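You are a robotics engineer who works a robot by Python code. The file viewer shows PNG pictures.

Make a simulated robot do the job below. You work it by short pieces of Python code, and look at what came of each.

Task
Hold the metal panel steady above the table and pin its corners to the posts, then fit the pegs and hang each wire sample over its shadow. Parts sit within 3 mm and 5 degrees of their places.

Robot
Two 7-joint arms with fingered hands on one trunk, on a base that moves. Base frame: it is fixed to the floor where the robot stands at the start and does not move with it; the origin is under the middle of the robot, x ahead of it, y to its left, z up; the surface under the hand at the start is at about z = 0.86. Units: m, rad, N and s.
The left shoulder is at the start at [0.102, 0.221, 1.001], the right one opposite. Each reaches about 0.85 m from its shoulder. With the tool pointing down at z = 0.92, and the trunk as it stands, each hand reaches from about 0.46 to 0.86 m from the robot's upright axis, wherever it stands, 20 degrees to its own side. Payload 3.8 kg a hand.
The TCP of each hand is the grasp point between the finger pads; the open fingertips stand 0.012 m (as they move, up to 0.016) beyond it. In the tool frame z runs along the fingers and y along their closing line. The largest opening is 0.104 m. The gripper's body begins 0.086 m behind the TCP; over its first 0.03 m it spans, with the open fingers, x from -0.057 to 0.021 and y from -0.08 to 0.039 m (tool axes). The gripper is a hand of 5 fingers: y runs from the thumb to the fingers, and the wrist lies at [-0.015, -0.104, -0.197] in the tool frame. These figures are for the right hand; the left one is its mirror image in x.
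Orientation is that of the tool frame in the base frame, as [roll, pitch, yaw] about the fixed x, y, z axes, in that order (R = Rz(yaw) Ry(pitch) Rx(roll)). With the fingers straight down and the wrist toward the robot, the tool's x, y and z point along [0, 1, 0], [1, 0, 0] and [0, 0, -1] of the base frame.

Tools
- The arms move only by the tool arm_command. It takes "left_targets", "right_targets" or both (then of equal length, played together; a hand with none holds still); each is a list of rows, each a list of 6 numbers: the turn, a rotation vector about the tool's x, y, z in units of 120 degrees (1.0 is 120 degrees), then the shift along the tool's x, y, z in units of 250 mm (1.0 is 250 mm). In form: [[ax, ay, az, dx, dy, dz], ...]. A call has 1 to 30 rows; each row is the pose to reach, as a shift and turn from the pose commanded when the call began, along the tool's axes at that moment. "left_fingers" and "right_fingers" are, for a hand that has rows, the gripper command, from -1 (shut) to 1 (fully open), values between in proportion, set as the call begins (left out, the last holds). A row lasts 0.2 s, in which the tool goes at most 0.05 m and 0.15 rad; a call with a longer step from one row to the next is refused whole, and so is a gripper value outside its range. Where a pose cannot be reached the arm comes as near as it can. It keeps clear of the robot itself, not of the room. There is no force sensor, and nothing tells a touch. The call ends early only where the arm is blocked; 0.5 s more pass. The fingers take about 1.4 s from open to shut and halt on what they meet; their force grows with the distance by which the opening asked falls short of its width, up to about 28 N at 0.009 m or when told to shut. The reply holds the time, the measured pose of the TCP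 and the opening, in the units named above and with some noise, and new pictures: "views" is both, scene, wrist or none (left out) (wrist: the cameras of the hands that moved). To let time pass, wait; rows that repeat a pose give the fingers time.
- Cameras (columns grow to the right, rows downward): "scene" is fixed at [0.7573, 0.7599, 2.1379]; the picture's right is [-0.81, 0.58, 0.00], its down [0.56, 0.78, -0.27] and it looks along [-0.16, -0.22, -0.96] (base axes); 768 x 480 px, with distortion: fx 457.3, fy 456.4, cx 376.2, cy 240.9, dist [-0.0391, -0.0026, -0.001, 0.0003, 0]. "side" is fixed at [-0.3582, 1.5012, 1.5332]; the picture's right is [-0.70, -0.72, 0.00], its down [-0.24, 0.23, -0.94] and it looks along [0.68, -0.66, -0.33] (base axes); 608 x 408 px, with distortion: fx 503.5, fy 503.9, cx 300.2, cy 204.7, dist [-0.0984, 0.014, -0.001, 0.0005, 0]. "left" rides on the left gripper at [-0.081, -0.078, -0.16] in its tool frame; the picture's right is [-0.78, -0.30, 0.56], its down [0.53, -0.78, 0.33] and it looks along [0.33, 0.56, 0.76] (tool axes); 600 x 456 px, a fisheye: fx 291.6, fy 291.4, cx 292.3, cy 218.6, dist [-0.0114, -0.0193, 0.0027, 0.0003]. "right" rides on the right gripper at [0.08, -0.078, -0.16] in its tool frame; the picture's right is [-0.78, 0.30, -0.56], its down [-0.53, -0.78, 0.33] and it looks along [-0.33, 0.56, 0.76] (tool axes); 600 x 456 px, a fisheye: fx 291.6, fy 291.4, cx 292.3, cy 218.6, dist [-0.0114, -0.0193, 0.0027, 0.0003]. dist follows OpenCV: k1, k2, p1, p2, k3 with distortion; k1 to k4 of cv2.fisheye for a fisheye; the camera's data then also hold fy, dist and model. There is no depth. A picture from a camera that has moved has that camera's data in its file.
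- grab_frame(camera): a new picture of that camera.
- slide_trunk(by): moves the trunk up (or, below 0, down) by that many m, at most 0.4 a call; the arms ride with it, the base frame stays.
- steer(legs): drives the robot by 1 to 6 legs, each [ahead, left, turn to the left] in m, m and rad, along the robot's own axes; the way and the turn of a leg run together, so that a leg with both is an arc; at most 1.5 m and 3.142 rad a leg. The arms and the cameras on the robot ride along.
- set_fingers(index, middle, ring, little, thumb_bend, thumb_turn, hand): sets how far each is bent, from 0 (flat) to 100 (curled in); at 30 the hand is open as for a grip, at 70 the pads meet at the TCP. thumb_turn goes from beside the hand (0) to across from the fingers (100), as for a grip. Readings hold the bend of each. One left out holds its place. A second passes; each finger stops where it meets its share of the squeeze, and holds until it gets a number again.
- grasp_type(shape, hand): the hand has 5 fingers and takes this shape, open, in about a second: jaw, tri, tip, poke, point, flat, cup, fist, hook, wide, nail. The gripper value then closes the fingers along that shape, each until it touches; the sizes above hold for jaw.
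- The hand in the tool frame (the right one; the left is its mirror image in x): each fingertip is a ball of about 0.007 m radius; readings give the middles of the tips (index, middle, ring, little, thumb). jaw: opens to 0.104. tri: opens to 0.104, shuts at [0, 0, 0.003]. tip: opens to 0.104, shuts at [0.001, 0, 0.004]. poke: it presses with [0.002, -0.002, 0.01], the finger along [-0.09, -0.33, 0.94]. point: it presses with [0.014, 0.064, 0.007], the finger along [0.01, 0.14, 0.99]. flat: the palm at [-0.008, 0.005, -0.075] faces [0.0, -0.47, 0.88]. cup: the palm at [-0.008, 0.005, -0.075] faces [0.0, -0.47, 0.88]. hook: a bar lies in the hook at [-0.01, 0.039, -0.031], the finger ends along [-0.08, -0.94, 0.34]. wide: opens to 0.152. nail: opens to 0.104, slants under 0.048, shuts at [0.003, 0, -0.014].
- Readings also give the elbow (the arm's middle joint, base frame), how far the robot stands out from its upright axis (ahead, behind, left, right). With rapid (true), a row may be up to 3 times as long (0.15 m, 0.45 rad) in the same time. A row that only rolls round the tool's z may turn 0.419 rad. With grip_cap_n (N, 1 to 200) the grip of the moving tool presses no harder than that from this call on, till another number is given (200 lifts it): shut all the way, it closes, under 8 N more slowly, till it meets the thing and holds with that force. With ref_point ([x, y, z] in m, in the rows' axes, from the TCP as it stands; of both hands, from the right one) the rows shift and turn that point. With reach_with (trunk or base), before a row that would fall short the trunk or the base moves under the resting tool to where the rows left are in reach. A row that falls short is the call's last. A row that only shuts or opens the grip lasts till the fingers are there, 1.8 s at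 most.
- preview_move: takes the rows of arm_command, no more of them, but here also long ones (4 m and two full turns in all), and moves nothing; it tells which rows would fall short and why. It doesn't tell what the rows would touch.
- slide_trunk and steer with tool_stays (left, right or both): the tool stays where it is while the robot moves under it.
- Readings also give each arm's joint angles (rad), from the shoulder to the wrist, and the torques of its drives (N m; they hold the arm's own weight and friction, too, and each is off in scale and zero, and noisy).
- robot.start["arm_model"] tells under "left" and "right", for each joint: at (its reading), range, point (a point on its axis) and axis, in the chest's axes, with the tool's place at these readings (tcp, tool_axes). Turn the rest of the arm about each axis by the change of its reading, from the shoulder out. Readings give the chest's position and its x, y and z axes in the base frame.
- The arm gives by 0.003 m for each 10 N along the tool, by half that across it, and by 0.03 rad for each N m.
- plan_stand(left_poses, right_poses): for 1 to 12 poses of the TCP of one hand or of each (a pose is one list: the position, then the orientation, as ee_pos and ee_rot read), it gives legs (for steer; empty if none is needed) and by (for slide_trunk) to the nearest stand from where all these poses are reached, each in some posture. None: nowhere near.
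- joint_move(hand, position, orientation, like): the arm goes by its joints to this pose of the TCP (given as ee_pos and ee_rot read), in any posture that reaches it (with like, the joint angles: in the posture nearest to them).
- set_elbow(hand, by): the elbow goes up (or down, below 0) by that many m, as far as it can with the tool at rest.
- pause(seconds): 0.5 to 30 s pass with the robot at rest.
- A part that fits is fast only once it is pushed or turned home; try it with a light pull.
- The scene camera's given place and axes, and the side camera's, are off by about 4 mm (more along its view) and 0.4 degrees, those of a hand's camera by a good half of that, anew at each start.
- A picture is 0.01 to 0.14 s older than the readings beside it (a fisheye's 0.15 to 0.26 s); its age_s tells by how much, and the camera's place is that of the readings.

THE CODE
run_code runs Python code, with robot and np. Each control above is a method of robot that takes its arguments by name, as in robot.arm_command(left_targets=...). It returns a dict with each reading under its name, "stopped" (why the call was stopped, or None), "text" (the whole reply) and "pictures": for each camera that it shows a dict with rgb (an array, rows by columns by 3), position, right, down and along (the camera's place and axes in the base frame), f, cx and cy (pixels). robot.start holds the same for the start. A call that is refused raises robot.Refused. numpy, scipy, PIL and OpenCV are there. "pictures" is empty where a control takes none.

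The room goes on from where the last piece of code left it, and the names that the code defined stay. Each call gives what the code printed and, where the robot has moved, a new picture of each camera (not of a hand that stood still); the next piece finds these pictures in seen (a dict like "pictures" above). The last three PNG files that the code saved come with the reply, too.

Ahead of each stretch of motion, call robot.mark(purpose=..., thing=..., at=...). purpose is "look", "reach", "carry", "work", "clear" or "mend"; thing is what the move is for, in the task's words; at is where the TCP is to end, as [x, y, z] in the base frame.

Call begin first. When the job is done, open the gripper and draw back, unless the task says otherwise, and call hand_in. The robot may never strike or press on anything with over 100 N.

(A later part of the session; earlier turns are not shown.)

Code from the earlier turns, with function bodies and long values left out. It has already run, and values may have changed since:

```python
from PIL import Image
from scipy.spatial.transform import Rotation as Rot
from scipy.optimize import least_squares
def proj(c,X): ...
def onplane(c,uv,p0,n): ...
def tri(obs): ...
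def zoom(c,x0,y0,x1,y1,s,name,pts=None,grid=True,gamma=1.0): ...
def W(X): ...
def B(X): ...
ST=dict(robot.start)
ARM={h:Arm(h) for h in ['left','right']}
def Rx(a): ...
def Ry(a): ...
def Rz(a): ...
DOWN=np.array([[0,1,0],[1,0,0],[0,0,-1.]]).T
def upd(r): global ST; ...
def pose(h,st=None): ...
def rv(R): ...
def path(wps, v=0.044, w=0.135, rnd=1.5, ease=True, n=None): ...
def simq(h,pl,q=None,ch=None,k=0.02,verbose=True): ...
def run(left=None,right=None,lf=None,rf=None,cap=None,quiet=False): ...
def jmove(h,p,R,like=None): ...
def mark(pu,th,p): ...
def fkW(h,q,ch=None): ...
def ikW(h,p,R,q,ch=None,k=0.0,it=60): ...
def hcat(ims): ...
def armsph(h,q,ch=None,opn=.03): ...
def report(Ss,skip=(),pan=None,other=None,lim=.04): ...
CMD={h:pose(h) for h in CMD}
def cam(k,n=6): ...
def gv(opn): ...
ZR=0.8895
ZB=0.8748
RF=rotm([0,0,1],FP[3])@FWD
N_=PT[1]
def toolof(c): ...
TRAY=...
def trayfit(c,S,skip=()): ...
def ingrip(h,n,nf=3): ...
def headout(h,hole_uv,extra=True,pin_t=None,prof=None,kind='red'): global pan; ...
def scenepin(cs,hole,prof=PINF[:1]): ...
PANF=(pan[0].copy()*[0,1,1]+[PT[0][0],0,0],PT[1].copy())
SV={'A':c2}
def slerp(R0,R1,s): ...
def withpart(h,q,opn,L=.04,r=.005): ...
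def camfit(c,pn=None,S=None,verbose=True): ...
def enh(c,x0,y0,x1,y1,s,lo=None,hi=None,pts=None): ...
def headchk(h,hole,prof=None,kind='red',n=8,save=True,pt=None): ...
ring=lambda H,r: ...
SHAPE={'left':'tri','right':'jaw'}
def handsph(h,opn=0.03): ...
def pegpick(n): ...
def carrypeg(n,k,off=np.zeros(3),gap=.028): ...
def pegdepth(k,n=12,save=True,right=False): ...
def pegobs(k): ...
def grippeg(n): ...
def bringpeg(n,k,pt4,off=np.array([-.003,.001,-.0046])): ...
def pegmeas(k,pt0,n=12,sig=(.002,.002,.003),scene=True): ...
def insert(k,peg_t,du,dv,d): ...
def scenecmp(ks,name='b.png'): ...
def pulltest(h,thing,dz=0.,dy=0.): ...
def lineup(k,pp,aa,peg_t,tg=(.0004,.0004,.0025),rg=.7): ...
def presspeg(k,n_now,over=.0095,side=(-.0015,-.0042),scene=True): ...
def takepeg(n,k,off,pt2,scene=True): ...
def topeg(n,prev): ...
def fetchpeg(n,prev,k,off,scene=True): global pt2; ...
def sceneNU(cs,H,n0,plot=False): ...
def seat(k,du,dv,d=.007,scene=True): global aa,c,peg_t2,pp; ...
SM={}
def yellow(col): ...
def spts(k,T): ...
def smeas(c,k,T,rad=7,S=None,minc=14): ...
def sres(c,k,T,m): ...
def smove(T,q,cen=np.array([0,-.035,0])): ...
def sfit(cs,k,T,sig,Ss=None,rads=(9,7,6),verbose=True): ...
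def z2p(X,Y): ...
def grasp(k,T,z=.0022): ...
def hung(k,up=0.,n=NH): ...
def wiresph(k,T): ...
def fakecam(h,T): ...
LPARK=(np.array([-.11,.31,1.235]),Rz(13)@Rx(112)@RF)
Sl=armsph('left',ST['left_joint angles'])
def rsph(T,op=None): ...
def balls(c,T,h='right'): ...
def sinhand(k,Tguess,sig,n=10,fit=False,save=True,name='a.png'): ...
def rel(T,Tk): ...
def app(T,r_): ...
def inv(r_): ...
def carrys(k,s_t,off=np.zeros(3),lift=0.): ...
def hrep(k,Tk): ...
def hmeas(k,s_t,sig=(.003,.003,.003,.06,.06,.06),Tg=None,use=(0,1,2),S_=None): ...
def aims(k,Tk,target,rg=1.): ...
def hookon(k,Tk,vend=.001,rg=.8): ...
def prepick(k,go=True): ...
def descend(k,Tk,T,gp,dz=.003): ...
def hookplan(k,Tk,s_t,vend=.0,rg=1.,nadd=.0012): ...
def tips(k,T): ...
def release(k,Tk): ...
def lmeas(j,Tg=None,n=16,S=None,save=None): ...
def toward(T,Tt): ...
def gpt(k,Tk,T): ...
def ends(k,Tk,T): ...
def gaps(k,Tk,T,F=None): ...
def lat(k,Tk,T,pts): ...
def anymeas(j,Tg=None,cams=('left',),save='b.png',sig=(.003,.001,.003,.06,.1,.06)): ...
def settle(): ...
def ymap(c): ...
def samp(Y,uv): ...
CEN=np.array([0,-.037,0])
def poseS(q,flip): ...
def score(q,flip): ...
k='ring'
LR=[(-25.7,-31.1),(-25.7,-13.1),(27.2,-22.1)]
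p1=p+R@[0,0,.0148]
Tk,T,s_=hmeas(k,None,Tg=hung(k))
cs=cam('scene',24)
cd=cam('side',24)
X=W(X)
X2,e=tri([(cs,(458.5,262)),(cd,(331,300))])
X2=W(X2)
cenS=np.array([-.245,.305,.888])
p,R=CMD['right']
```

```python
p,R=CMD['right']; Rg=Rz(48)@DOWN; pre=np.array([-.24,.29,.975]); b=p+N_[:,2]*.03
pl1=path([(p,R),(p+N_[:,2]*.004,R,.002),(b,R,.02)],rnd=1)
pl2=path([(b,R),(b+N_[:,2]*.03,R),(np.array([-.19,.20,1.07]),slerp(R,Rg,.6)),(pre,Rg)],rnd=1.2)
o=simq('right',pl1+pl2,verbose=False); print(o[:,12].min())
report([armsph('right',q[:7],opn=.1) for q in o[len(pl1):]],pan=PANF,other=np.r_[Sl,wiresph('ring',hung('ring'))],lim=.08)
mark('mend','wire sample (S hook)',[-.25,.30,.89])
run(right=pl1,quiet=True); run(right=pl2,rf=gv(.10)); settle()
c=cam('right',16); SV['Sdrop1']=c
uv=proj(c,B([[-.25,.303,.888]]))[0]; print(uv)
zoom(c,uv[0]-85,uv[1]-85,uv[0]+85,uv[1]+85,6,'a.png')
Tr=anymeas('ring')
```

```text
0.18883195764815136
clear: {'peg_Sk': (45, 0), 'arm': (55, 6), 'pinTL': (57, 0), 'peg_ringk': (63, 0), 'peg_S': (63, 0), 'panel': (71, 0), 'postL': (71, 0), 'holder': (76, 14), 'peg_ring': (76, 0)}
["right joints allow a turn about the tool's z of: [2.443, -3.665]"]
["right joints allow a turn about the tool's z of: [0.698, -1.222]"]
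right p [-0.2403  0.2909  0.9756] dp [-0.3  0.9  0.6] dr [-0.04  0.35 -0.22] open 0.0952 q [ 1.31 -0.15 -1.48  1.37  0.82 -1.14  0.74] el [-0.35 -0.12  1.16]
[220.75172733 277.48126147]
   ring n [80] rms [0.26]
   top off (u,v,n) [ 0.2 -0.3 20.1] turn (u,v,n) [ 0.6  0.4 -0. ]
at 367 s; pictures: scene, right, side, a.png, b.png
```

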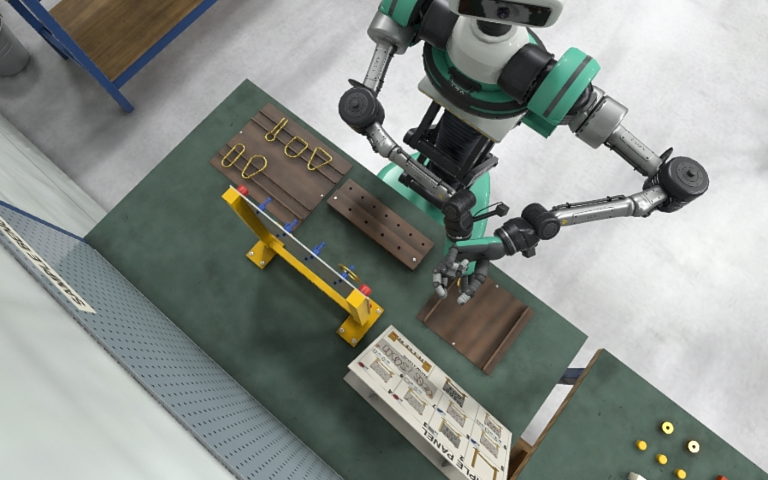

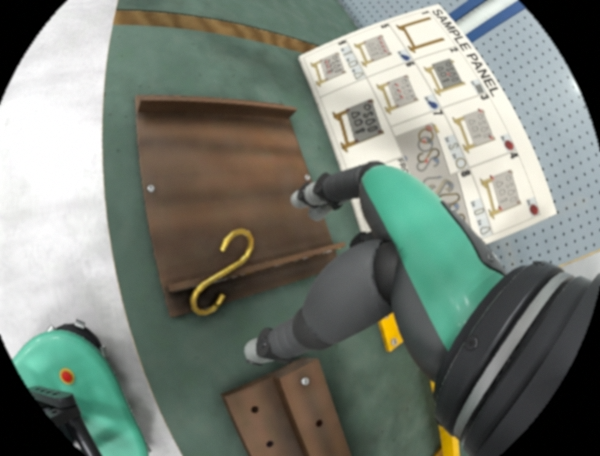

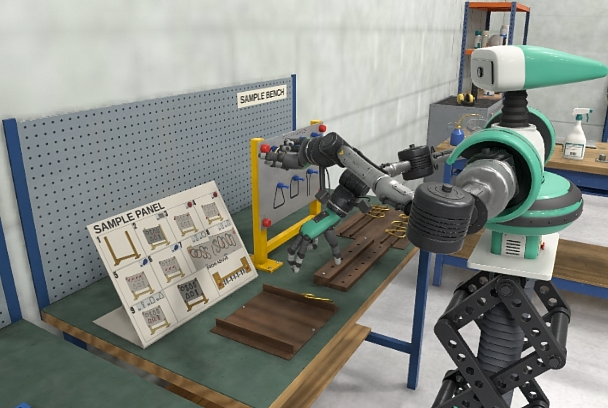

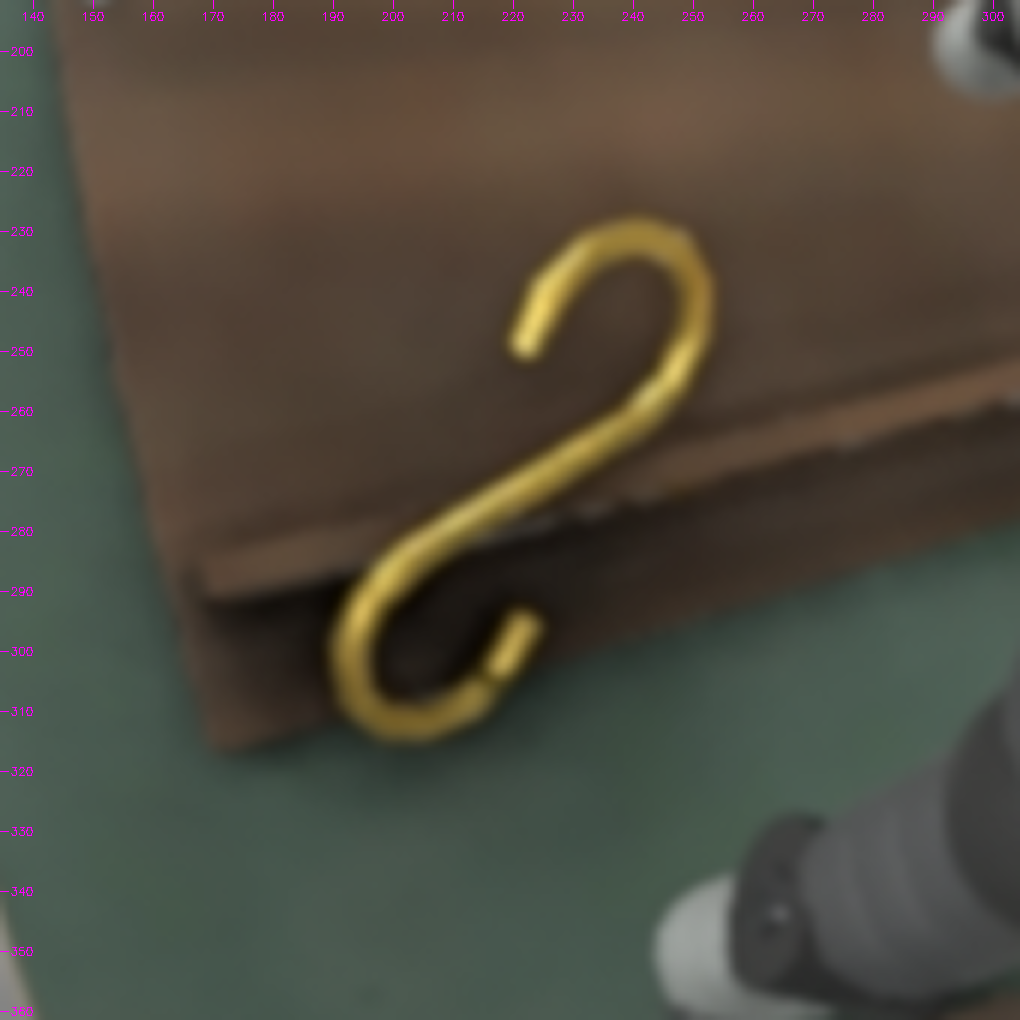

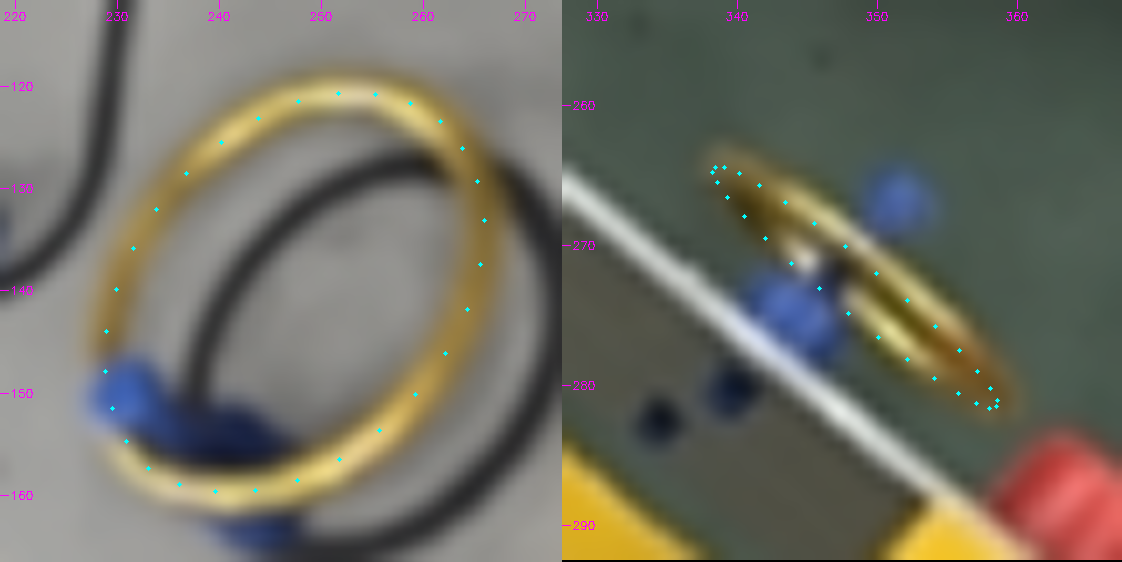

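```python
c=SV['Sdrop1']; cd=cam('side',40); cs=cam('scene',24)
# hand-picked points: free end A, apex A, apex B, free end B
Q=SM['S'][0]; idx=[0,15,30,58,72,88]; px=np.array([(222,249),(244,231),(248,252),(196,292),(199,311),(222,296)],float)
def mk(q): return np.array(q[:3]),Rot.from_rotvec(q[3:]).as_matrix()
best_=None
for tilt in (0,20,40):
    R0=Rx(tilt)@Rz(-40)@Ry(180); p0=np.array([-.25,.303,.888])-R0@CEN
    f=lambda q:np.r_[(proj(c,B(spts('S',mk(q))[idx]))-px).ravel(),(mk(q)[0]+mk(q)[1]@[0,-.011,0]-X)*500]
    r=least_squares(f,np.r_[p0,rv(R0)])
    if best_ is None or r.cost<best_.cost: best_=r
TS=mk(best_.x); print(best_.cost)
TS,ms=sfit([c],'S',TS,[.01,.01,.01,.3,.3,.3])
def srep(TS):
    P=spts('S',TS); print('top',np.round(P[15],4),'bottom',np.round(P[72],4),'centre',np.round(TS[0]+TS[1]@CEN,4),'lowest',np.round(P[P[:,2].argmin()],4),P[:,2].argmin(),'normal',np.round(TS[1][:,2],3),'axis',np.round(TS[1][:,1],3))
srep(TS)
TS2,ms=sfit([c,cd],'S',TS,[.01,.01,.01,.3,.3,.3],rads=(7,6)); srep(TS2)
P=B(spts('S',TS2))
Image.fromarray(hcat([zoom(c,165,215,275,325,6,None,proj(c,P)),zoom(cd,292,272,342,322,13.2,None,proj(cd,P)[::2])])).save('a.png')
for uv in [(168,286),(169,291),(300,253),(300,258),(171,317),(300,278)]:
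    print(uv,[np.round(W(onplane(c,uv,[0,0,z],[0,0,1])[0])[:2],4).tolist() for z in (.886,.868,.862)])
```

```text
16.037309588414832
   S n [85] rms [0.24]
top [-0.2231  0.336   0.9091] bottom [-0.2749  0.2787  0.8723] centre [-0.2483  0.307   0.8902] lowest [-0.2602  0.2778  0.8676] 80 normal [-0.198  0.65  -0.734] axis [0.602 0.671 0.432]
   S n [85, 31] rms [0.26, 0.82]
top [-0.2238  0.3358  0.9106] bottom [-0.2752  0.2786  0.8732] centre [-0.2488  0.3069  0.8914] lowest [-0.2604  0.2778  0.8685] 80 normal [-0.195  0.653 -0.731] axis [0.598 0.671 0.44 ]
(168, 286) [[-0.2991, 0.3064], [-0.2956, 0.3078], [-0.2944, 0.3082]]
(169, 291) [[-0.2994, 0.3021], [-0.2959, 0.3031], [-0.2947, 0.3035]]
(300, 253) [[-0.1538, 0.3072], [-0.1398, 0.3086], [-0.1351, 0.3091]]
(300, 258) [[-0.1558, 0.3019], [-0.142, 0.303], [-0.1374, 0.3034]]
(171, 317) [[-0.304, 0.2803], [-0.3009, 0.2799], [-0.2998, 0.2797]]
(300, 278) [[-0.1639, 0.2814], [-0.1507, 0.281], [-0.1462, 0.2808]]
at 367 s; pictures: a.png
```

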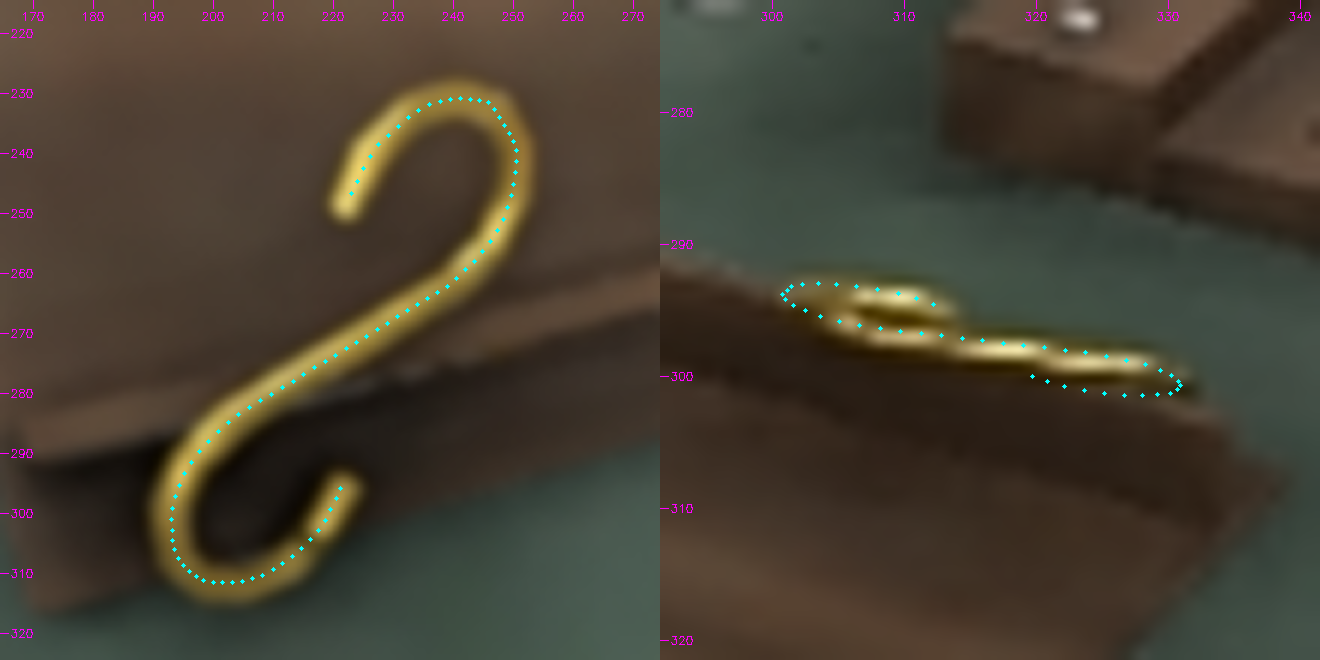

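```python
TS=((TS[0]+TS2[0])/2,slerp(TS[1],TS2[1],.5))
nB=TS[1][:,2]; Q=SM['S'][0]
def pinchpose(ang,off=0.,tiltback=0.):
    # ang: direction on the top loop from the long axis (deg); returns wire point and tool axes
    dl=np.array([np.sin(np.radians(ang)),np.cos(np.radians(ang))]); i=np.argmax(Q[:32]@dl)
    Pa=TS[0]+TS[1]@np.r_[np.array([-.0002,-.011])+dl*.0163,0]; z=-TS[1]@np.r_[dl,0]
    R=np.c_[np.cross(nB,z),nB,z]@Rx(tiltback)
    return Pa,R
p,R=CMD['right']
for ang in (50,35,20):
  for tb in (0,-12,-24):
    Pa,Rp=pinchpose(ang,tiltback=tb); g=Pa-Rp[:,2]*.003; pre=g-Rp[:,2]*.035
    pl=path([(p,R),(pre+[0,0,.015],slerp(R,Rp,.85)),(pre,Rp),(g,Rp,.012)])
    o=simq('right',pl,verbose=False)
    print(ang,tb,np.round(Pa,3),'z',np.round(Rp[:,2],2),'q',np.round(o[-1,:7],2),'m %.2f err %.4f'%(o[:,12].min(),o[:,7].max()),'el',np.round(o[-1,9:12],2),end=' ')
    report([armsph('right',q[:7],opn=.02) for q in o],pan=PANF,other=Sl,lim=.08)
```

```text
50 0 [-0.236  0.336  0.913] z [ 0.21 -0.7  -0.68] q [ 1.32 -0.39 -1.58  0.04  1.2  -1.53 -0.83] m 0.01 err 0.4159 el [-0.38 -0.06  1.17] clear: {'table': (-12, 14), 'peg_trik': (-8, 10), 'panel': (-2, 8), 'peg_Sk': (0, 8), 'arm': (0, 5), 'peg_tri': (8, 8), 'peg_S': (10, 8), 'peg_Dk': (12, 10), 'pinBL': (19, 6), 'peg_ringk': (19, 8), 'peg_D': (21, 8), 'peg_ring': (26, 8), 'bar': (30, 9), 'trayR': (33, 7), 'postL': (34, 6), 'holder': (47, 4), 'peg_peark': (53, 8), 'peg_pear': (56, 8), 'pinTL': (56, 6), 'footL': (59, 6), 'trayB': (74, 7), 'sheet1': (76, 6), 'sheet0': (79, 6)}
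50 -12 [-0.236  0.336  0.913] z [ 0.16 -0.55 -0.82] q [ 1.38 -0.39 -1.51  0.04  1.38 -1.36 -1.12] m 0.01 err 0.3725 el [-0.37 -0.06  1.19] clear: {'peg_Sk': (-24, 8), 'peg_trik': (-16, 8), 'peg_S': (-7, 8), 'panel': (-3, 8), 'peg_tri': (-2, 8), 'arm': (-1, 5), 'peg_ringk': (4, 8), 'table': (8, 13), 'peg_Dk': (13, 13), 'peg_ring': (13, 8), 'pinBL': (17, 7), 'peg_D': (24, 12), 'bar': (30, 12), 'postL': (32, 7), 'peg_peark': (43, 8), 'peg_pear': (47, 8), 'pinTL': (48, 7), 'holder': (48, 5), 'footL': (58, 7), 'trayR': (60, 6), 'sheet1': (77, 7)}
50 -24 [-0.236  0.336  0.913] z [ 0.11 -0.38 -0.92] q [ 1.48 -0.39 -1.41  0.04  1.58 -1.28 -1.4 ] m 0.01 err 0.3268 el [-0.37 -0.06  1.21] clear: {'peg_Sk': (-26, 10), 'peg_trik': (-23, 11), 'peg_S': (-8, 10), 'peg_tri': (-1, 11), 'arm': (2, 6), 'panel': (2, 10), 'peg_ringk': (3, 10), 'pinBL': (5, 11), 'postL': (10, 10), 'peg_ring': (12, 10), 'peg_Dk': (33, 12), 'peg_D': (38, 12), 'table': (39, 8), 'peg_peark': (42, 10), 'bar': (43, 11), 'peg_pear': (46, 10), 'holder': (47, 5), 'pinTL': (50, 7), 'footL': (53, 8), 'sheet1': (60, 7), 'trayR': (62, 8), 'sheet0': (71, 7), 'sheet2': (74, 7)}
35 0 [-0.232  0.337  0.913] z [-0.05 -0.75 -0.66] q [ 1.35 -0.39 -1.54  0.04  1.3  -1.67 -0.61] m 0.01 err 0.3807 el [-0.37 -0.06  1.18] clear: {'panel': (-16, 5), 'peg_Sk': (-13, 5), 'peg_tri': (-9, 5), 'peg_trik': (-9, 5), 'peg_S': (-2, 5), 'peg_ringk': (2, 5), 'arm': (2, 3), 'trayR': (6, 13), 'table': (8, 13), 'peg_ring': (8, 5), 'peg_Dk': (12, 11), 'postL': (15, 5), 'peg_D': (24, 10), 'pinBL': (38, 5), 'bar': (44, 7), 'peg_peark': (47, 5), 'holder': (49, 3), 'peg_pear': (50, 5), 'pinTL': (50, 5), 'trayB': (58, 13)}
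35 -12 [-0.232  0.337  0.913] z [-0.09 -0.6  -0.79] q [ 1.36 -0.39 -1.47  0.04  1.39 -1.51 -0.69] m 0.01 err 0.3423 el [-0.37 -0.06  1.18] clear: {'peg_trik': (-14, 6), 'peg_Sk': (-10, 6), 'arm': (0, 3), 'peg_S': (2, 6), 'panel': (2, 6), 'table': (3, 12), 'peg_tri': (5, 6), 'peg_ringk': (12, 5), 'peg_Dk': (13, 11), 'pinBL': (17, 5), 'peg_ring': (19, 6), 'postL': (22, 5), 'peg_D': (24, 10), 'trayR': (26, 12), 'bar': (45, 7), 'pinTL': (46, 5), 'peg_peark': (48, 6), 'holder': (50, 4), 'peg_pear': (51, 6), 'footL': (53, 5), 'trayB': (77, 12)}
35 -24 [-0.232  0.337  0.913] z [-0.12 -0.42 -0.9 ] q [ 1.36 -0.39 -1.41  0.04  1.49 -1.37 -0.78] m 0.01 err 0.3026 el [-0.37 -0.06  1.18] clear: {'peg_trik': (-18, 6), 'peg_Sk': (-13, 6), 'peg_S': (0, 6), 'table': (0, 11), 'arm': (1, 3), 'peg_tri': (3, 6), 'panel': (3, 6), 'peg_ringk': (10, 6), 'peg_Dk': (12, 10), 'peg_ring': (18, 6), 'peg_D': (24, 9), 'pinBL': (24, 6), 'postL': (25, 6), 'bar': (41, 9), 'trayR': (41, 11), 'footL': (46, 11), 'peg_peark': (47, 6), 'holder': (50, 4), 'peg_pear': (50, 6), 'pinTL': (58, 6)}
20 0 [-0.228  0.337  0.912] z [-0.3  -0.75 -0.59] q [ 1.37 -0.39 -1.48  0.04  1.41 -1.75 -0.48] m 0.01 err 0.3476 el [-0.37 -0.06  1.18] clear: {'peg_trik': (-8, 12), 'trayR': (0, 13), 'peg_Sk': (2, 5), 'arm': (5, 2), 'panel': (6, 5), 'peg_tri': (9, 11), 'peg_Dk': (12, 12), 'peg_S': (13, 5), 'table': (21, 13), 'peg_ringk': (21, 5), 'peg_D': (24, 11), 'peg_ring': (28, 5), 'trayB': (38, 13), 'pinBL': (44, 5), 'bar': (45, 5), 'holder': (49, 3), 'postL': (53, 5), 'peg_peark': (54, 5), 'peg_pear': (57, 5), 'pinTL': (66, 5), 'footL': (71, 5)}
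20 -12 [-0.228  0.337  0.912] z [-0.33 -0.6  -0.73] q [ 1.33 -0.28 -1.46  0.4   1.49 -1.6  -0.37] m 0.01 err 0.2705 el [-0.36 -0.08  1.17] clear: {'trayR': (-9, 12), 'peg_trik': (6, 10), 'arm': (8, 2), 'table': (14, 12), 'peg_tri': (26, 9), 'peg_ringk': (27, 7), 'trayB': (30, 12), 'panel': (33, 8), 'peg_ring': (41, 7), 'postL': (47, 7), 'pinBL': (48, 6), 'holder': (48, 3), 'peg_Sk': (49, 7), 'pinTL': (51, 6), 'peg_S': (58, 7), 'peg_Dk': (59, 9), 'peg_D': (68, 9), 'footL': (70, 12), 'bar': (79, 7)}
20 -24 [-0.228  0.337  0.912] z [-0.35 -0.42 -0.84] q [ 1.31 -0.3  -1.42  0.42  1.55 -1.43 -0.42] m 0.01 err 0.2185 el [-0.36 -0.08  1.17] clear: {'trayR': (-13, 11), 'table': (8, 11), 'arm': (13, 2), 'peg_trik': (15, 8), 'trayB': (33, 11), 'peg_ringk': (34, 6), 'peg_tri': (34, 8), 'panel': (41, 7), 'peg_ring': (50, 6), 'postL': (50, 7), 'holder': (50, 3), 'pinBL': (53, 6), 'pinTL': (56, 6), 'peg_Sk': (62, 7), 'footL': (66, 11), 'peg_S': (72, 7), 'peg_Dk': (72, 8)}
at 367 s; pictures: none, as the robot has not moved
```

```python
print(TRAY if not isinstance(TRAY,dict) else {a:np.round(b,4) for a,b in TRAY.items()}); print(SHAPE)
pL,RL_=CMD['left']; qL=np.array(ST['left_joint angles']); print('LPARK',LPARK[0],np.round(CMD['left'][0],4))
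Pa,Rp=pinchpose(50); g=Pa-Rp[:,2]*.003; pre=g-Rp[:,2]*.04
print('rot from park',np.degrees(np.linalg.norm(rv(RL_.T@Rp))))
pl=path([(pL,RL_),(pre+[0,0,.04],slerp(RL_,Rp,.85)),(pre,Rp),(g,Rp,.012)])
o=simq('left',pl); report([armsph('left',q[:7],opn=.02) for q in o],pan=PANF,lim=.08); qg=o[-1,:7]
for hy in (-50,-70):
    Rd=Rz(hy)@DOWN@Rx(-45); print(np.round(Rd[:,2],2),np.round(Rd[:,1],2),'rot',np.degrees(np.linalg.norm(rv(Rp.T@Rd))))
    gd=np.array([-.235,.15,.945])
    pl2=path([(g,Rp),(g+[0,0,.05],Rp),(np.array([-.23,.26,1.02]),slerp(Rp,Rd,.5)),(gd+[0,0,.03],Rd),(gd,Rd)])
    o2=simq('left',pl2,q=qg); report([armsph('left',q[:7],opn=.01) for q in o2[2:]],pan=PANF,lim=.08)
```

```text
{}
{'left': 'tri', 'right': 'tri'}
LPARK [-0.11   0.31   1.235] [-0.11   0.31   1.235]
rot from park 130.0280084250983
[ 1.31  1.58 -1.13  2.24  1.   -0.42 -1.24] err 0.000 0.00 elbow [-0.6   0.54  1.25] m 0.27
[ 1.26  1.71 -1.21  2.19  2.   -0.37 -2.56] err 0.000 0.00 elbow [-0.63  0.54  1.26] m 0.33
[ 1.65  1.73 -1.65  2.09  2.22 -0.68 -2.99] err 0.007 0.20 elbow [-0.64  0.54  1.24] m 0.01
[ 2.43  1.8  -2.38  2.01  2.01 -1.05 -2.99] err 0.017 0.46 elbow [-0.64  0.54  1.2 ] m 0.01
[ 2.8   1.97 -2.56  1.97  1.76 -1.39 -2.99] err 0.058 0.72 elbow [-0.64  0.52  1.15] m 0.01
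[ 2.58  1.79 -2.56  1.98  1.69 -1.34 -2.99] err 0.053 0.99 elbow [-0.63  0.54  1.19] m 0.01
[ 2.28  1.53 -2.55  1.99  1.6  -1.15 -2.99] err 0.039 1.02 elbow [-0.59  0.54  1.24] m 0.01
[ 2.12  1.44 -2.46  1.98  1.61 -1.05 -2.99] err 0.037 0.96 elbow [-0.56  0.53  1.25] m 0.01
clear: {'holder': (-2, 21), 'table': (24, 21)}
[ 0.45 -0.54 -0.71] [ 0.45 -0.54  0.71] rot 163.93344932411745
[ 2.12  1.46 -2.41  1.99  1.61 -1.11 -2.99] err 0.037 0.96 elbow [-0.57  0.54  1.25] m 0.01
[ 2.11  1.61 -2.27  2.22  1.32 -1.15 -2.99] err 0.041 1.09 elbow [-0.61  0.54  1.23] m 0.01
[ 1.55  1.7  -1.79  2.38  0.96 -0.89 -2.99] err 0.048 1.27 elbow [-0.64  0.54  1.24] m 0.01
[-0.28  2.37 -0.22  2.45 -0.21 -0.52 -2.99] err 0.000 0.00 elbow [-0.53  0.45  1.43] m 0.01
[-0.56  2.4  -0.16  2.41 -0.78 -0.85 -2.99] err 0.000 0.00 elbow [-0.48  0.45  1.4 ] m 0.01
[-0.83  2.56 -0.1   2.28 -1.1  -1.19 -2.99] err 0.008 0.16 elbow [-0.42  0.41  1.38] m 0.01
[-1.06  2.56 -0.01  2.09 -1.3  -1.26 -2.99] err 0.016 0.35 elbow [-0.39  0.41  1.33] m 0.01
clear: {'trayR': (51, 22), 'holder': (57, 0), 'trayB': (64, 22), 'table': (76, 22)}
[ 0.24 -0.66 -0.71] [ 0.24 -0.66  0.71] rot 177.7558678035475
[ 2.15  1.56 -2.32  2.09  1.53 -1.2  -2.99] err 0.039 1.01 elbow [-0.59  0.54  1.24] m 0.01
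[ 1.82  1.71 -2.03  2.29  1.22 -0.95 -2.99] err 0.049 1.29 elbow [-0.64  0.54  1.23] m 0.01
[ 0.23  1.88 -0.67  2.32  0.81 -0.33 -2.99] err 0.042 1.18 elbow [-0.62  0.53  1.32] m 0.01
[-0.15  1.99 -0.37  2.33 -0.76 -0.26 -2.96] err 0.000 0.00 elbow [-0.58  0.52  1.35] m 0.05
[-0.11  1.6  -0.39  2.21 -2.16 -0.15 -2.3 ] err 0.000 0.00 elbow [-0.6   0.54  1.24] m 0.31
[ 0.85  1.41 -1.36  2.03 -2.85 -0.42 -2.05] err 0.005 0.05 elbow [-0.57  0.53  1.2 ] m 0.01
[ 1.26  1.24 -1.86  1.86 -2.84 -0.63 -2.38] err 0.000 0.00 elbow [-0.52  0.51  1.19] m 0.02
clear: {'trayR': (38, 24), 'trayB': (52, 24), 'holder': (56, 0), 'table': (64, 24)}
at 367 s; pictures: none, as the robot has not moved
```

```python
def sols(h,p,R,n=120,seed=0):
    A=ARM[h]; rg=np.array(robot.start['arm_model'][h]['range']); rng=np.random.default_rng(seed); out=[]
    for i in range(n):
        q0=np.r_[np.array([1.0,1.0,-1.1,1.9])+rng.normal(0,.3,4),rng.uniform(rg[4:,0],rg[4:,1])]
        q,e,er=ikW(h,p,R,np.clip(q0,rg[:,0]+.05,rg[:,1]-.05),k=.02,it=60)
        if e<.001 and er<.01: out.append(np.r_[q,A.margin(q),fkW(h,q)[2][3]])
    out=np.array(out); res_={}
    for o in out:
        key=(np.sign(o[5]),np.round(o[4]/1.5),np.round(o[6]/1.5))
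        if key not in res_ or o[7]>res_[key][7]: res_[key]=o
    return sorted(res_.values(),key=lambda o:-o[7])
FL=np.diag([-1.,-1,1])
for nm,Rr,pp in (('pick thumb top',Rp,g),('pick thumb under',Rp@FL,g),('lay thumb under -50',Rz(-50)@DOWN@Rx(-45),gd),('lay thumb under -70',Rz(-70)@DOWN@Rx(-45),gd),('lay thumb top -50',Rz(-50)@DOWN@Rx(-55)@FL,gd),('lay thumb top -70',Rz(-70)@DOWN@Rx(-55)@FL,gd)):
    print(nm)
    for o in sols('left',pp,Rr,50)[:4]: print('   ',np.round(o[:7],2),'m %.2f'%o[7],'el',np.round(o[8:],2))
```

```text
pick thumb top
    [ 0.98  1.42 -1.23  1.92  1.51 -1.21  2.32] m 0.59 el [-0.56  0.53  1.21]
    [ 1.47  1.43 -1.75  1.92 -1.58  1.14 -0.81] m 0.59 el [-0.56  0.53  1.23]
    [ 0.1   0.84  0.01  1.92  1.04 -1.76  2.16] m 0.25 el [-0.59  0.46  1.05]
    [-0.65  2.42 -0.07  1.92  2.46 -0.5   1.93] m 0.15 el [-0.46  0.44  1.39]
pick thumb under
    [ 0.72  1.28 -1.27  1.29 -0.01  1.28  0.96] m 0.73 el [-0.55  0.52  1.16]
    [ 0.07  0.85 -0.03  1.3  -0.78  1.46  1.4 ] m 0.55 el [-0.59  0.47  1.05]
    [ 0.07  0.82 -0.    1.3   2.32 -1.47 -1.73] m 0.54 el [-0.59  0.46  1.05]
    [ 0.11  0.58  0.27  1.3   2.   -1.66 -1.61] m 0.35 el [-0.58  0.41  1.01]
lay thumb under -50
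    [ 0.19  1.27 -0.8   2.1   0.56  0.23  0.36] m 0.42 el [-0.59  0.52  1.14]
    [ 0.35  1.3  -0.98  2.1   0.76  0.27  0.19] m 0.42 el [-0.58  0.52  1.15]
    [-0.01  1.18 -0.55  2.1   0.05  0.2   0.81] m 0.42 el [-0.61  0.51  1.12]
    [-0.2   0.98 -0.29  2.1  -0.82  0.28  1.57] m 0.42 el [-0.64  0.49  1.08]
lay thumb under -70
    [ 1.18  1.25 -1.77  1.86  0.25  0.62  0.79] m 0.66 el [-0.52  0.52  1.19]
    [ 1.27  1.24 -1.88  1.86  0.31  0.63  0.75] m 0.66 el [-0.52  0.51  1.2 ]
    [-0.03  0.71 -0.15  1.86 -1.1   0.94  1.73] m 0.66 el [-0.61  0.43  1.02]
    [-0.05  0.48  0.    1.86  1.82 -1.13 -1.33] m 0.66 el [-0.62  0.38  0.99]
lay thumb top -50
    [ 1.67  1.08 -1.96  2.22 -1.87  0.98  0.33] m 0.29 el [-0.46  0.49  1.24]
    [ 1.29  1.12 -1.55  2.22  1.2  -1.13 -2.88] m 0.13 el [-0.48  0.5   1.2 ]
    [ 0.23  0.55 -0.35  2.22  0.74 -1.78  2.97] m 0.03 el [-0.55  0.39  1.  ]
    [ 0.24  0.57 -0.37  2.22  0.75 -1.77  2.99] m 0.01 el [-0.55  0.4   1.  ]
lay thumb top -70
    [ 1.78  1.07 -2.07  2.12 -1.63  0.92 -0.21] m 0.39 el [-0.46  0.49  1.26]
    [ 0.33  0.67 -0.4   2.12  0.96 -1.73  2.66] m 0.28 el [-0.53  0.42  1.03]
    [ 0.22  0.32 -0.18  2.12  0.68 -1.97  2.42] m 0.04 el [-0.55  0.33  0.98]
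at 367 s; pictures: none, as the robot has not moved
```

```python
print('tray',ZR,ZB)
pR,RR=CMD['right']; WAIT=(np.array([-.20,-.03,.985]),DOWN)
plR=path([(pR,RR),(np.array([-.21,.15,1.0]),slerp(RR,DOWN,.5)),WAIT]); oR=simq('right',plR)
report([armsph('right',q[:7],opn=.1) for q in oR],pan=PANF,other=Sl,lim=.07); SRw=armsph('right',oR[-1,:7],opn=.1)
pp=g-Rp[:,2]*.05+[0,0,.04]
qpp,e,er=ikW('left',pp,Rp,np.array([1.47,1.43,-1.75,1.92,-1.58,1.14,-0.81]),k=.02); print(np.round(qpp,2),e,er)
Ss=[armsph('left',qL+(qpp-qL)*t,opn=.104) for t in np.linspace(0,1,21)]
report(Ss,pan=PANF,other=SRw,lim=.09)
print([np.round(fkW('left',qL+(qpp-qL)*t)[0],2).tolist() for t in np.linspace(0,1,6)])
o=simq('left',path([(pp,Rp),(g-Rp[:,2]*.03,Rp),(g,Rp,.01)]),q=qpp); qg=o[-1,:7]
Rd=Rz(-68)@DOWN@Rx(-45); qd,e,er=ikW('left',gd+[0,0,.04],Rd,np.array([1.18,1.25,-1.77,1.86,0.25,0.62,0.79]),k=.02); print(np.round(qd,2))
qup,_,_=ikW('left',g+[0,0,.07],Rp,qg,k=.02)
for t in np.linspace(0,1,7):
    p_,R_,_=fkW('left',qup+(qd-qup)*t); print(np.round(p_,3),np.round(R_[:,2],2),np.round(R_[:,1],2))
report([armsph('left',qup+(qd-qup)*t,opn=.01) for t in np.linspace(0,1,15)],pan=PANF,other=SRw,lim=.09)
```

```text
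tray 0.8895 0.8748
[ 1.3  -0.11 -1.47  1.41  0.8  -1.16  0.77] err 0.000 0.00 elbow [-0.35 -0.13  1.16] m 0.29
[ 1.31 -0.02 -1.46  1.53  0.77 -1.23  0.87] err 0.000 0.00 elbow [-0.34 -0.16  1.16] m 0.38
[ 1.31  0.08 -1.45  1.64  0.74 -1.3   0.98] err 0.000 0.00 elbow [-0.34 -0.19  1.16] m 0.48
[ 1.31  0.17 -1.43  1.74  0.72 -1.37  1.06] err 0.000 0.00 elbow [-0.34 -0.22  1.16] m 0.58
[ 1.3   0.27 -1.42  1.83  0.7  -1.43  1.14] err 0.000 0.00 elbow [-0.35 -0.24  1.16] m 0.58
[ 1.29  0.38 -1.41  1.92  0.68 -1.47  1.2 ] err 0.000 0.00 elbow [-0.35 -0.27  1.16] m 0.54
[ 1.27  0.48 -1.4   1.99  0.67 -1.5   1.26] err 0.000 0.00 elbow [-0.36 -0.3   1.16] m 0.51
[ 1.25  0.58 -1.39  2.06  0.66 -1.52  1.31] err 0.000 0.00 elbow [-0.38 -0.33  1.16] m 0.46
[ 1.23  0.67 -1.38  2.1   0.65 -1.53  1.34] err 0.000 0.00 elbow [-0.39 -0.35  1.16] m 0.41
[ 1.23  0.7  -1.37  2.12  0.65 -1.53  1.35] err 0.000 0.00 elbow [-0.4  -0.36  1.16] m 0.40
clear: {}
[ 1.45  1.56 -1.53  1.96 -1.48  1.34 -0.91] 5.7769207173515044e-09 2.6261165536836594e-08
clear: {'holder': (48, 20), 'table': (74, 20), 'pinTL': (89, 6)}
[[-0.11, 0.31, 1.24], [-0.1, 0.29, 1.29], [-0.13, 0.25, 1.29], [-0.17, 0.22, 1.21], [-0.21, 0.26, 1.09], [-0.25, 0.37, 0.99]]
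[ 1.42  1.55 -1.53  1.96 -1.5   1.31 -0.9 ] err 0.000 0.00 elbow [-0.59  0.54  1.24] m 0.56
[ 1.36  1.5  -1.56  1.94 -1.54  1.23 -0.88] err 0.000 0.00 elbow [-0.58  0.54  1.23] m 0.57
[ 1.33  1.48 -1.56  1.93 -1.56  1.19 -0.86] err 0.000 0.00 elbow [-0.57  0.54  1.23] m 0.58
[ 1.3   1.45 -1.56  1.93 -1.58  1.18 -0.84] err 0.000 0.00 elbow [-0.57  0.53  1.23] m 0.59
[ 1.29  1.43 -1.55  1.92 -1.59  1.17 -0.82] err 0.000 0.00 elbow [-0.56  0.53  1.22] m 0.59
[ 1.27  1.43 -1.54  1.92 -1.6   1.17 -0.81] err 0.000 0.00 elbow [-0.56  0.53  1.22] m 0.59
[ 1.13  1.33 -1.63  1.97  0.16  0.54  0.93]
[-0.237  0.338  0.985] [ 0.21 -0.7  -0.68] [-0.2   0.65 -0.73]
[-0.243  0.278  0.983] [ 0.35 -0.79 -0.5 ] [-0.5   0.29 -0.82]
[-0.247  0.232  0.987] [ 0.49 -0.77 -0.4 ] [-0.74 -0.13 -0.66]
[-0.247  0.198  0.993] [ 0.59 -0.69 -0.43] [-0.81 -0.51 -0.3 ]
[-0.244  0.175  0.996] [ 0.58 -0.61 -0.54] [-0.64 -0.75  0.16]
[-0.24   0.16   0.993] [ 0.46 -0.6  -0.66] [-0.25 -0.8   0.55]
[-0.235  0.15   0.985] [ 0.26 -0.66 -0.71] [ 0.26 -0.66  0.71]
clear: {'holder': (70, 3), 'trayR': (78, 14)}
at 367 s; pictures: none, as the robot has not moved
```

```python
mark('mend','wire sample (S hook)',WAIT[0])
run(right=plR)
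mark('mend','wire sample (S hook)',g)
r=upd(robot.grasp_type(shape='tip',hand='left')); SHAPE['left']='tip'; print(ST['left_fingertips'],ST['left_opening'])
r=jmove('left',pp,Rp,like=qpp); print(r['stopped'])
pre=g-Rp[:,2]*.026
run(left=path([CMD['left'],(pre-Rp[:,2]*.012,Rp,.02),(pre,Rp,.008)],rnd=1),lf=gv(.022)); settle()
print(ST['left_fingertips'],ST['left_opening'])
cl=cam('left',16); Tl=toolof(cl)
P=B(spts('S',TS)); uv=proj(cl,P); u,v=uv.mean(0)
zoom(cl,u-80,v-80,u+80,v+80,6,'a.png',np.r_[uv[::2],balls(cl,Tl,'left')])
```

```text
["right joints allow a turn about the tool's z of: [1.745, -4.014]"]
right p [-0.2003 -0.0303  0.9859] dp [-0.3 -0.3  0.9] dr [ 0.29  0.03 -0.12] open 0.0952 q [ 1.27  0.71 -1.42  2.12  0.67 -1.51  1.38] el [-0.39 -0.36  1.17]
[[-0.0013, 0.0576, 0.0035], [0.0092, -0.0033, -0.0438], [0.0248, -0.007, -0.0552], [0.0369, -0.0071, -0.0615], [-0.0002, -0.0587, 0.0024]] 0.0981
left p [-0.2463  0.3741  0.989 ] dp [ 0.9  1.1 -0.2] dr [-0.   -0.07  0.17] open 0.0935 q [ 1.11  1.56 -1.19  1.96 -1.49  1.34 -0.9 ] el [-0.59  0.54  1.24]
None
["left joints allow a turn about the tool's z of: [1.222, -6.283]"]
left p [-0.242   0.3563  0.9332] dp [0.2 0.2 0.3] dr [ 0.05 -0.06  0.11] open 0.0231 q [ 1.02  1.48 -1.25  1.93 -1.58  1.22 -0.87] el [-0.58  0.53  1.22]
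[[-0.001, 0.0184, 0.0039], [0.0093, -0.0042, -0.0468], [0.0253, -0.0063, -0.0548], [0.0369, -0.0071, -0.0615], [0.0006, -0.0189, 0.0037]] 0.0201
at 376 s; pictures: scene, right, left, side, a.png
```

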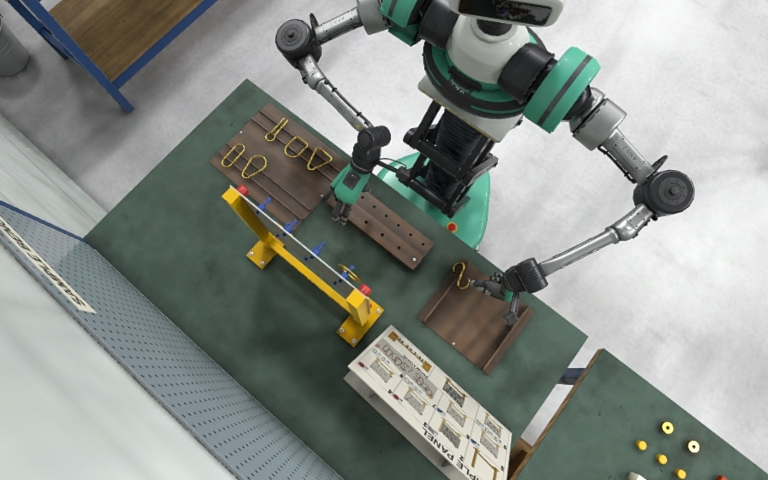

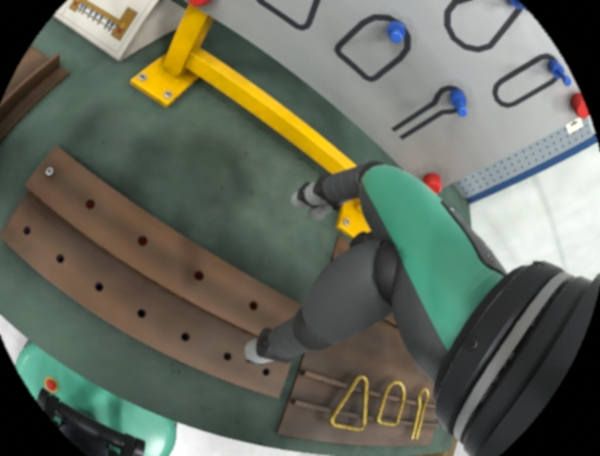

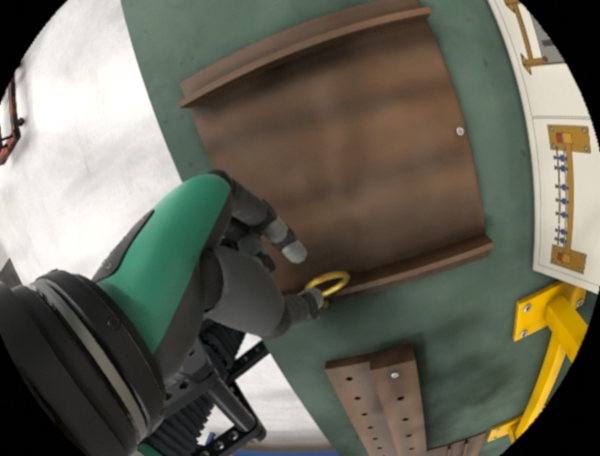

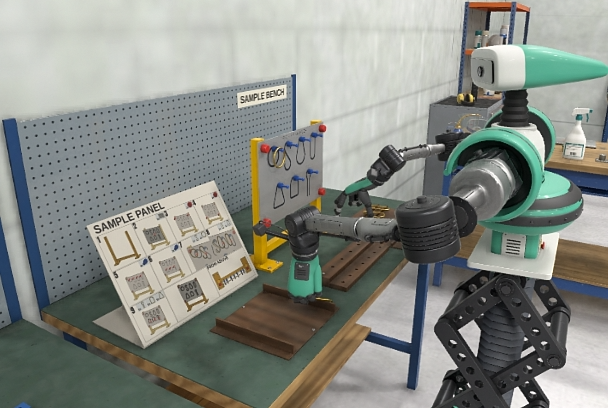

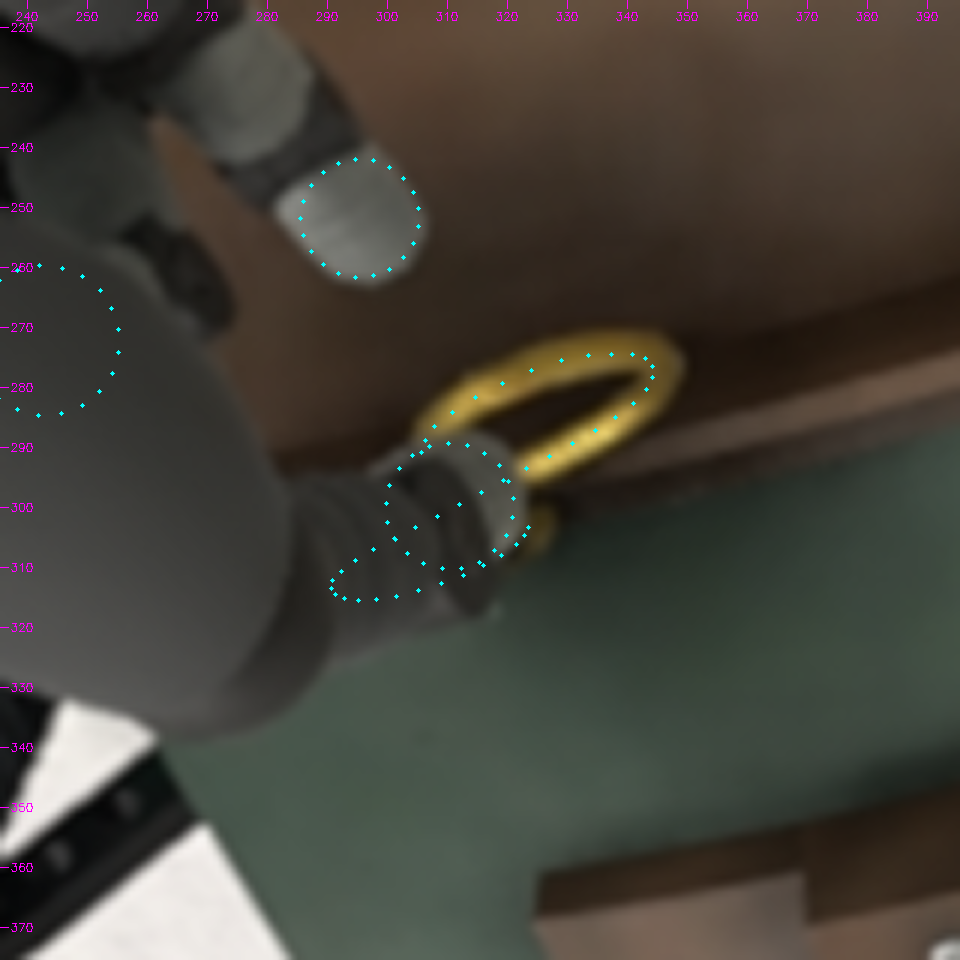

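```python
def lsph(T):
    F=np.array(ST['left_fingertips']); L=[]
    for a in (0,.33,.66,1,1.5,2): L.append(np.r_[F[0]+a*np.array([0,.012,-.009]),.0085])
    for a in (0,.33,.66,1,1.4,1.8): L.append(np.r_[F[4]+a*np.array([0,-.006,-.022]),.0085+.002*a])
    L.append([0,F[4][1]*.25-.030,-.053,.016]); L=np.array(L); return np.c_[T[0]+L[:,:3]@T[1].T,L[:,3]]
SV['Sdrop2']=cl
PA=np.r_[np.array([-.0002,-.011])+np.array([np.sin(np.radians(50)),np.cos(np.radians(50))])*.0163,0]
def lrep(Tk,Tl): print('   pinch point in tool',np.round(Tl[1].T@(Tk[0]+Tk[1]@PA-Tl[0])*1e3,1),'normal in tool',np.round(Tl[1].T@Tk[1][:,2],2),'axis',np.round(Tl[1].T@Tk[1][:,1],2))
lrep(TS,Tl)
for s_ in (.002,.01):
    T1,ms=sfit([cl],'S',TS,[s_]*3+[.01]*3,[lsph(Tl)]); lrep(T1,Tl); print(np.round((T1[0]-TS[0])*1e3,1))
cs=cam('scene',40); cd=cam('side',40)
T2,ms=sfit([SV['Sdrop1'],cs,cd],'S',TS,[.01]*3+[.1]*3,rads=(7,6)); srep(T2); lrep(T2,Tl)
ims=[]
for c_,w in ((cs,22),(cd,22)):
    uv=proj(c_,B(spts('S',T2))); u,v=proj(c_,B([Tl[0]]))[0]*.5+uv.mean(0)*.5
    ims.append(zoom(c_,u-w,v-w,u+w,v+w,17,None,np.r_[uv[::2],balls(c_,Tl,'left')[np.r_[0:21,42:63]]]))
Image.fromarray(hcat(ims)).save('a.png')
```

```text
pinch point in tool [ 3.6  1.2 28.4] normal in tool [ 0.  1. -0.] axis [-0.77 -0.   -0.64]
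   S n [32] rms [0.24]
   pinch point in tool [ 2.9  1.  28. ] normal in tool [0.01 1.   0.01] axis [-0.76  0.01 -0.65]
[0.8 0.4 0.6]
   S n [30] rms [0.27]
   pinch point in tool [ 0.6 -1.5 21.9] normal in tool [0. 1. 0.] axis [-0.76  0.   -0.65]
[2.2 3.8 6.6]
   S n [85, 81, 16] rms [0.28, 0.42, 0.73]
top [-0.2247  0.3354  0.9116] bottom [-0.2744  0.2787  0.8713] centre [-0.2488  0.3067  0.8909] lowest [-0.2615  0.2775  0.867 ] 79 normal [-0.177  0.668 -0.722] axis [0.578 0.665 0.473]
   pinch point in tool [ 5.1  0.1 27.7] normal in tool [-0.02  1.   -0.02] axis [-0.75 -0.03 -0.67]
at 376 s; pictures: a.png
```

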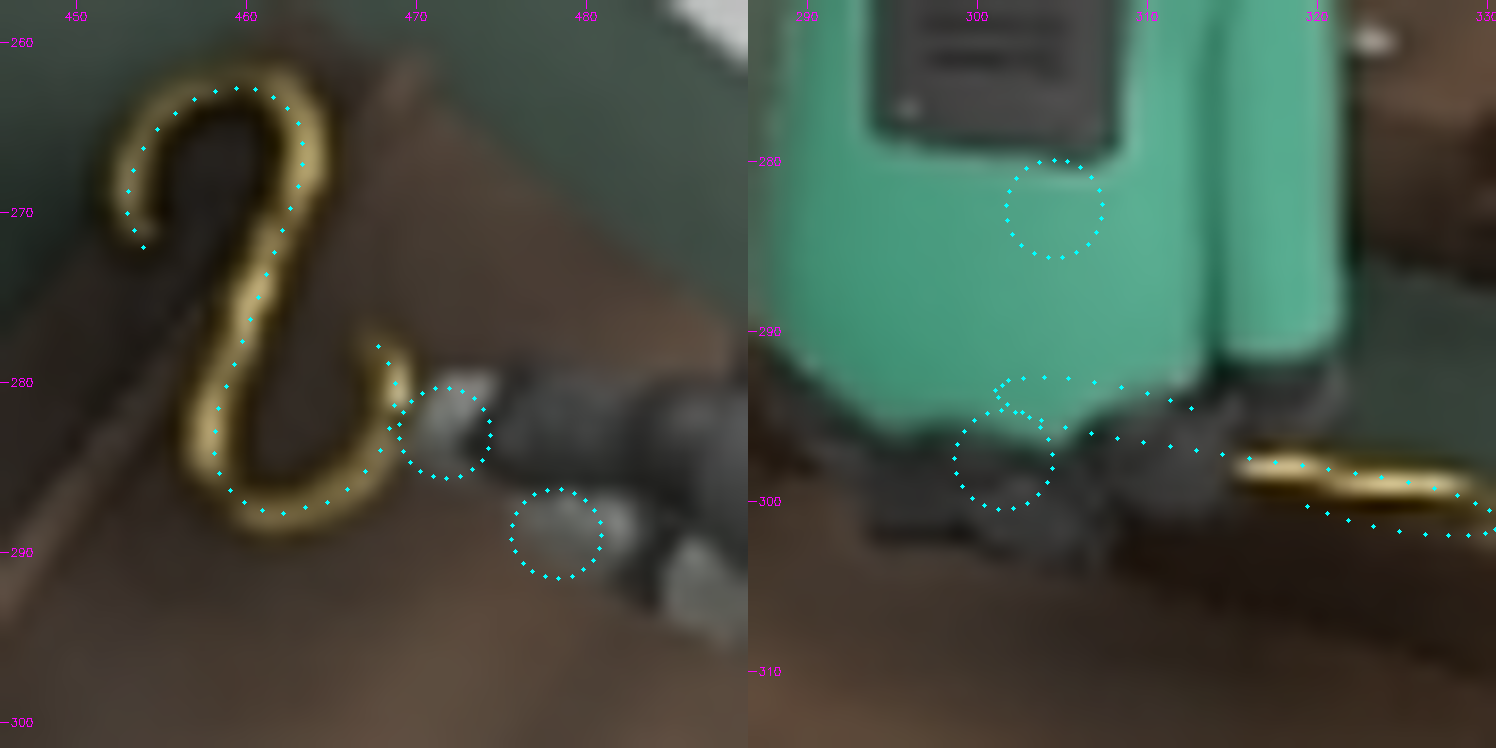

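```python
p,R=CMD['left']; p1=p+R@[.0026,.0006,.0247]
run(left=path([(p,R),(p1-R[:,2]*.006,R,.009),(p1,R,.004)],rnd=1)); settle()
cl=cam('left',16); Tl=toolof(cl)
T1,ms=sfit([cl],'S',TS,[.002]*3+[.01]*3,[lsph(Tl)]); lrep(T1,Tl); print(np.round((T1[0]-TS[0])*1e3,1))
cs=cam('scene',40); T2,ms=sfit([SV['Sdrop1'],cs],'S',TS,[.01]*3+[.1]*3,[None,lsph(Tl)],rads=(7,6)); lrep(T2,Tl)
uv=proj(cl,B(spts('S',T1))); u,v=proj(cl,B([Tl[0]]))[0]
a=zoom(cl,u-55,v-55,u+55,v+55,7,None,np.r_[uv[::2],balls(cl,Tl,'left')[np.r_[0:21,42:63]]])
b=zoom(cs,444,257,488,301,17.5,None,np.r_[proj(cs,B(spts('S',T2)))[::2],balls(cs,Tl,'left')[np.r_[0:21,42:63]]])
Image.fromarray(hcat([a,b])).save('a.png')
```

```text
["left joints allow a turn about the tool's z of: [3.665, -4.712]"]
left p [-0.2393  0.3384  0.9142] dp [ 0.4  0.  -1.4] dr [ 0.05 -0.06  0.11] open 0.0201 q [ 1.    1.44 -1.26  1.93 -1.63  1.19 -0.82] el [-0.56  0.53  1.21]
   S n [30] rms [0.24]
   pinch point in tool [-0.7 -0.9  2.9] normal in tool [-0.01  1.    0.  ] axis [-0.77 -0.   -0.64]
[ 0.7 -0.7 -0.3]
   S n [85, 73] rms [0.29, 0.26]
   pinch point in tool [ 1.8 -2.2  0.9] normal in tool [-0.03  1.   -0.02] axis [-0.74 -0.03 -0.67]
at 378 s; pictures: scene, left, side, a.png
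```

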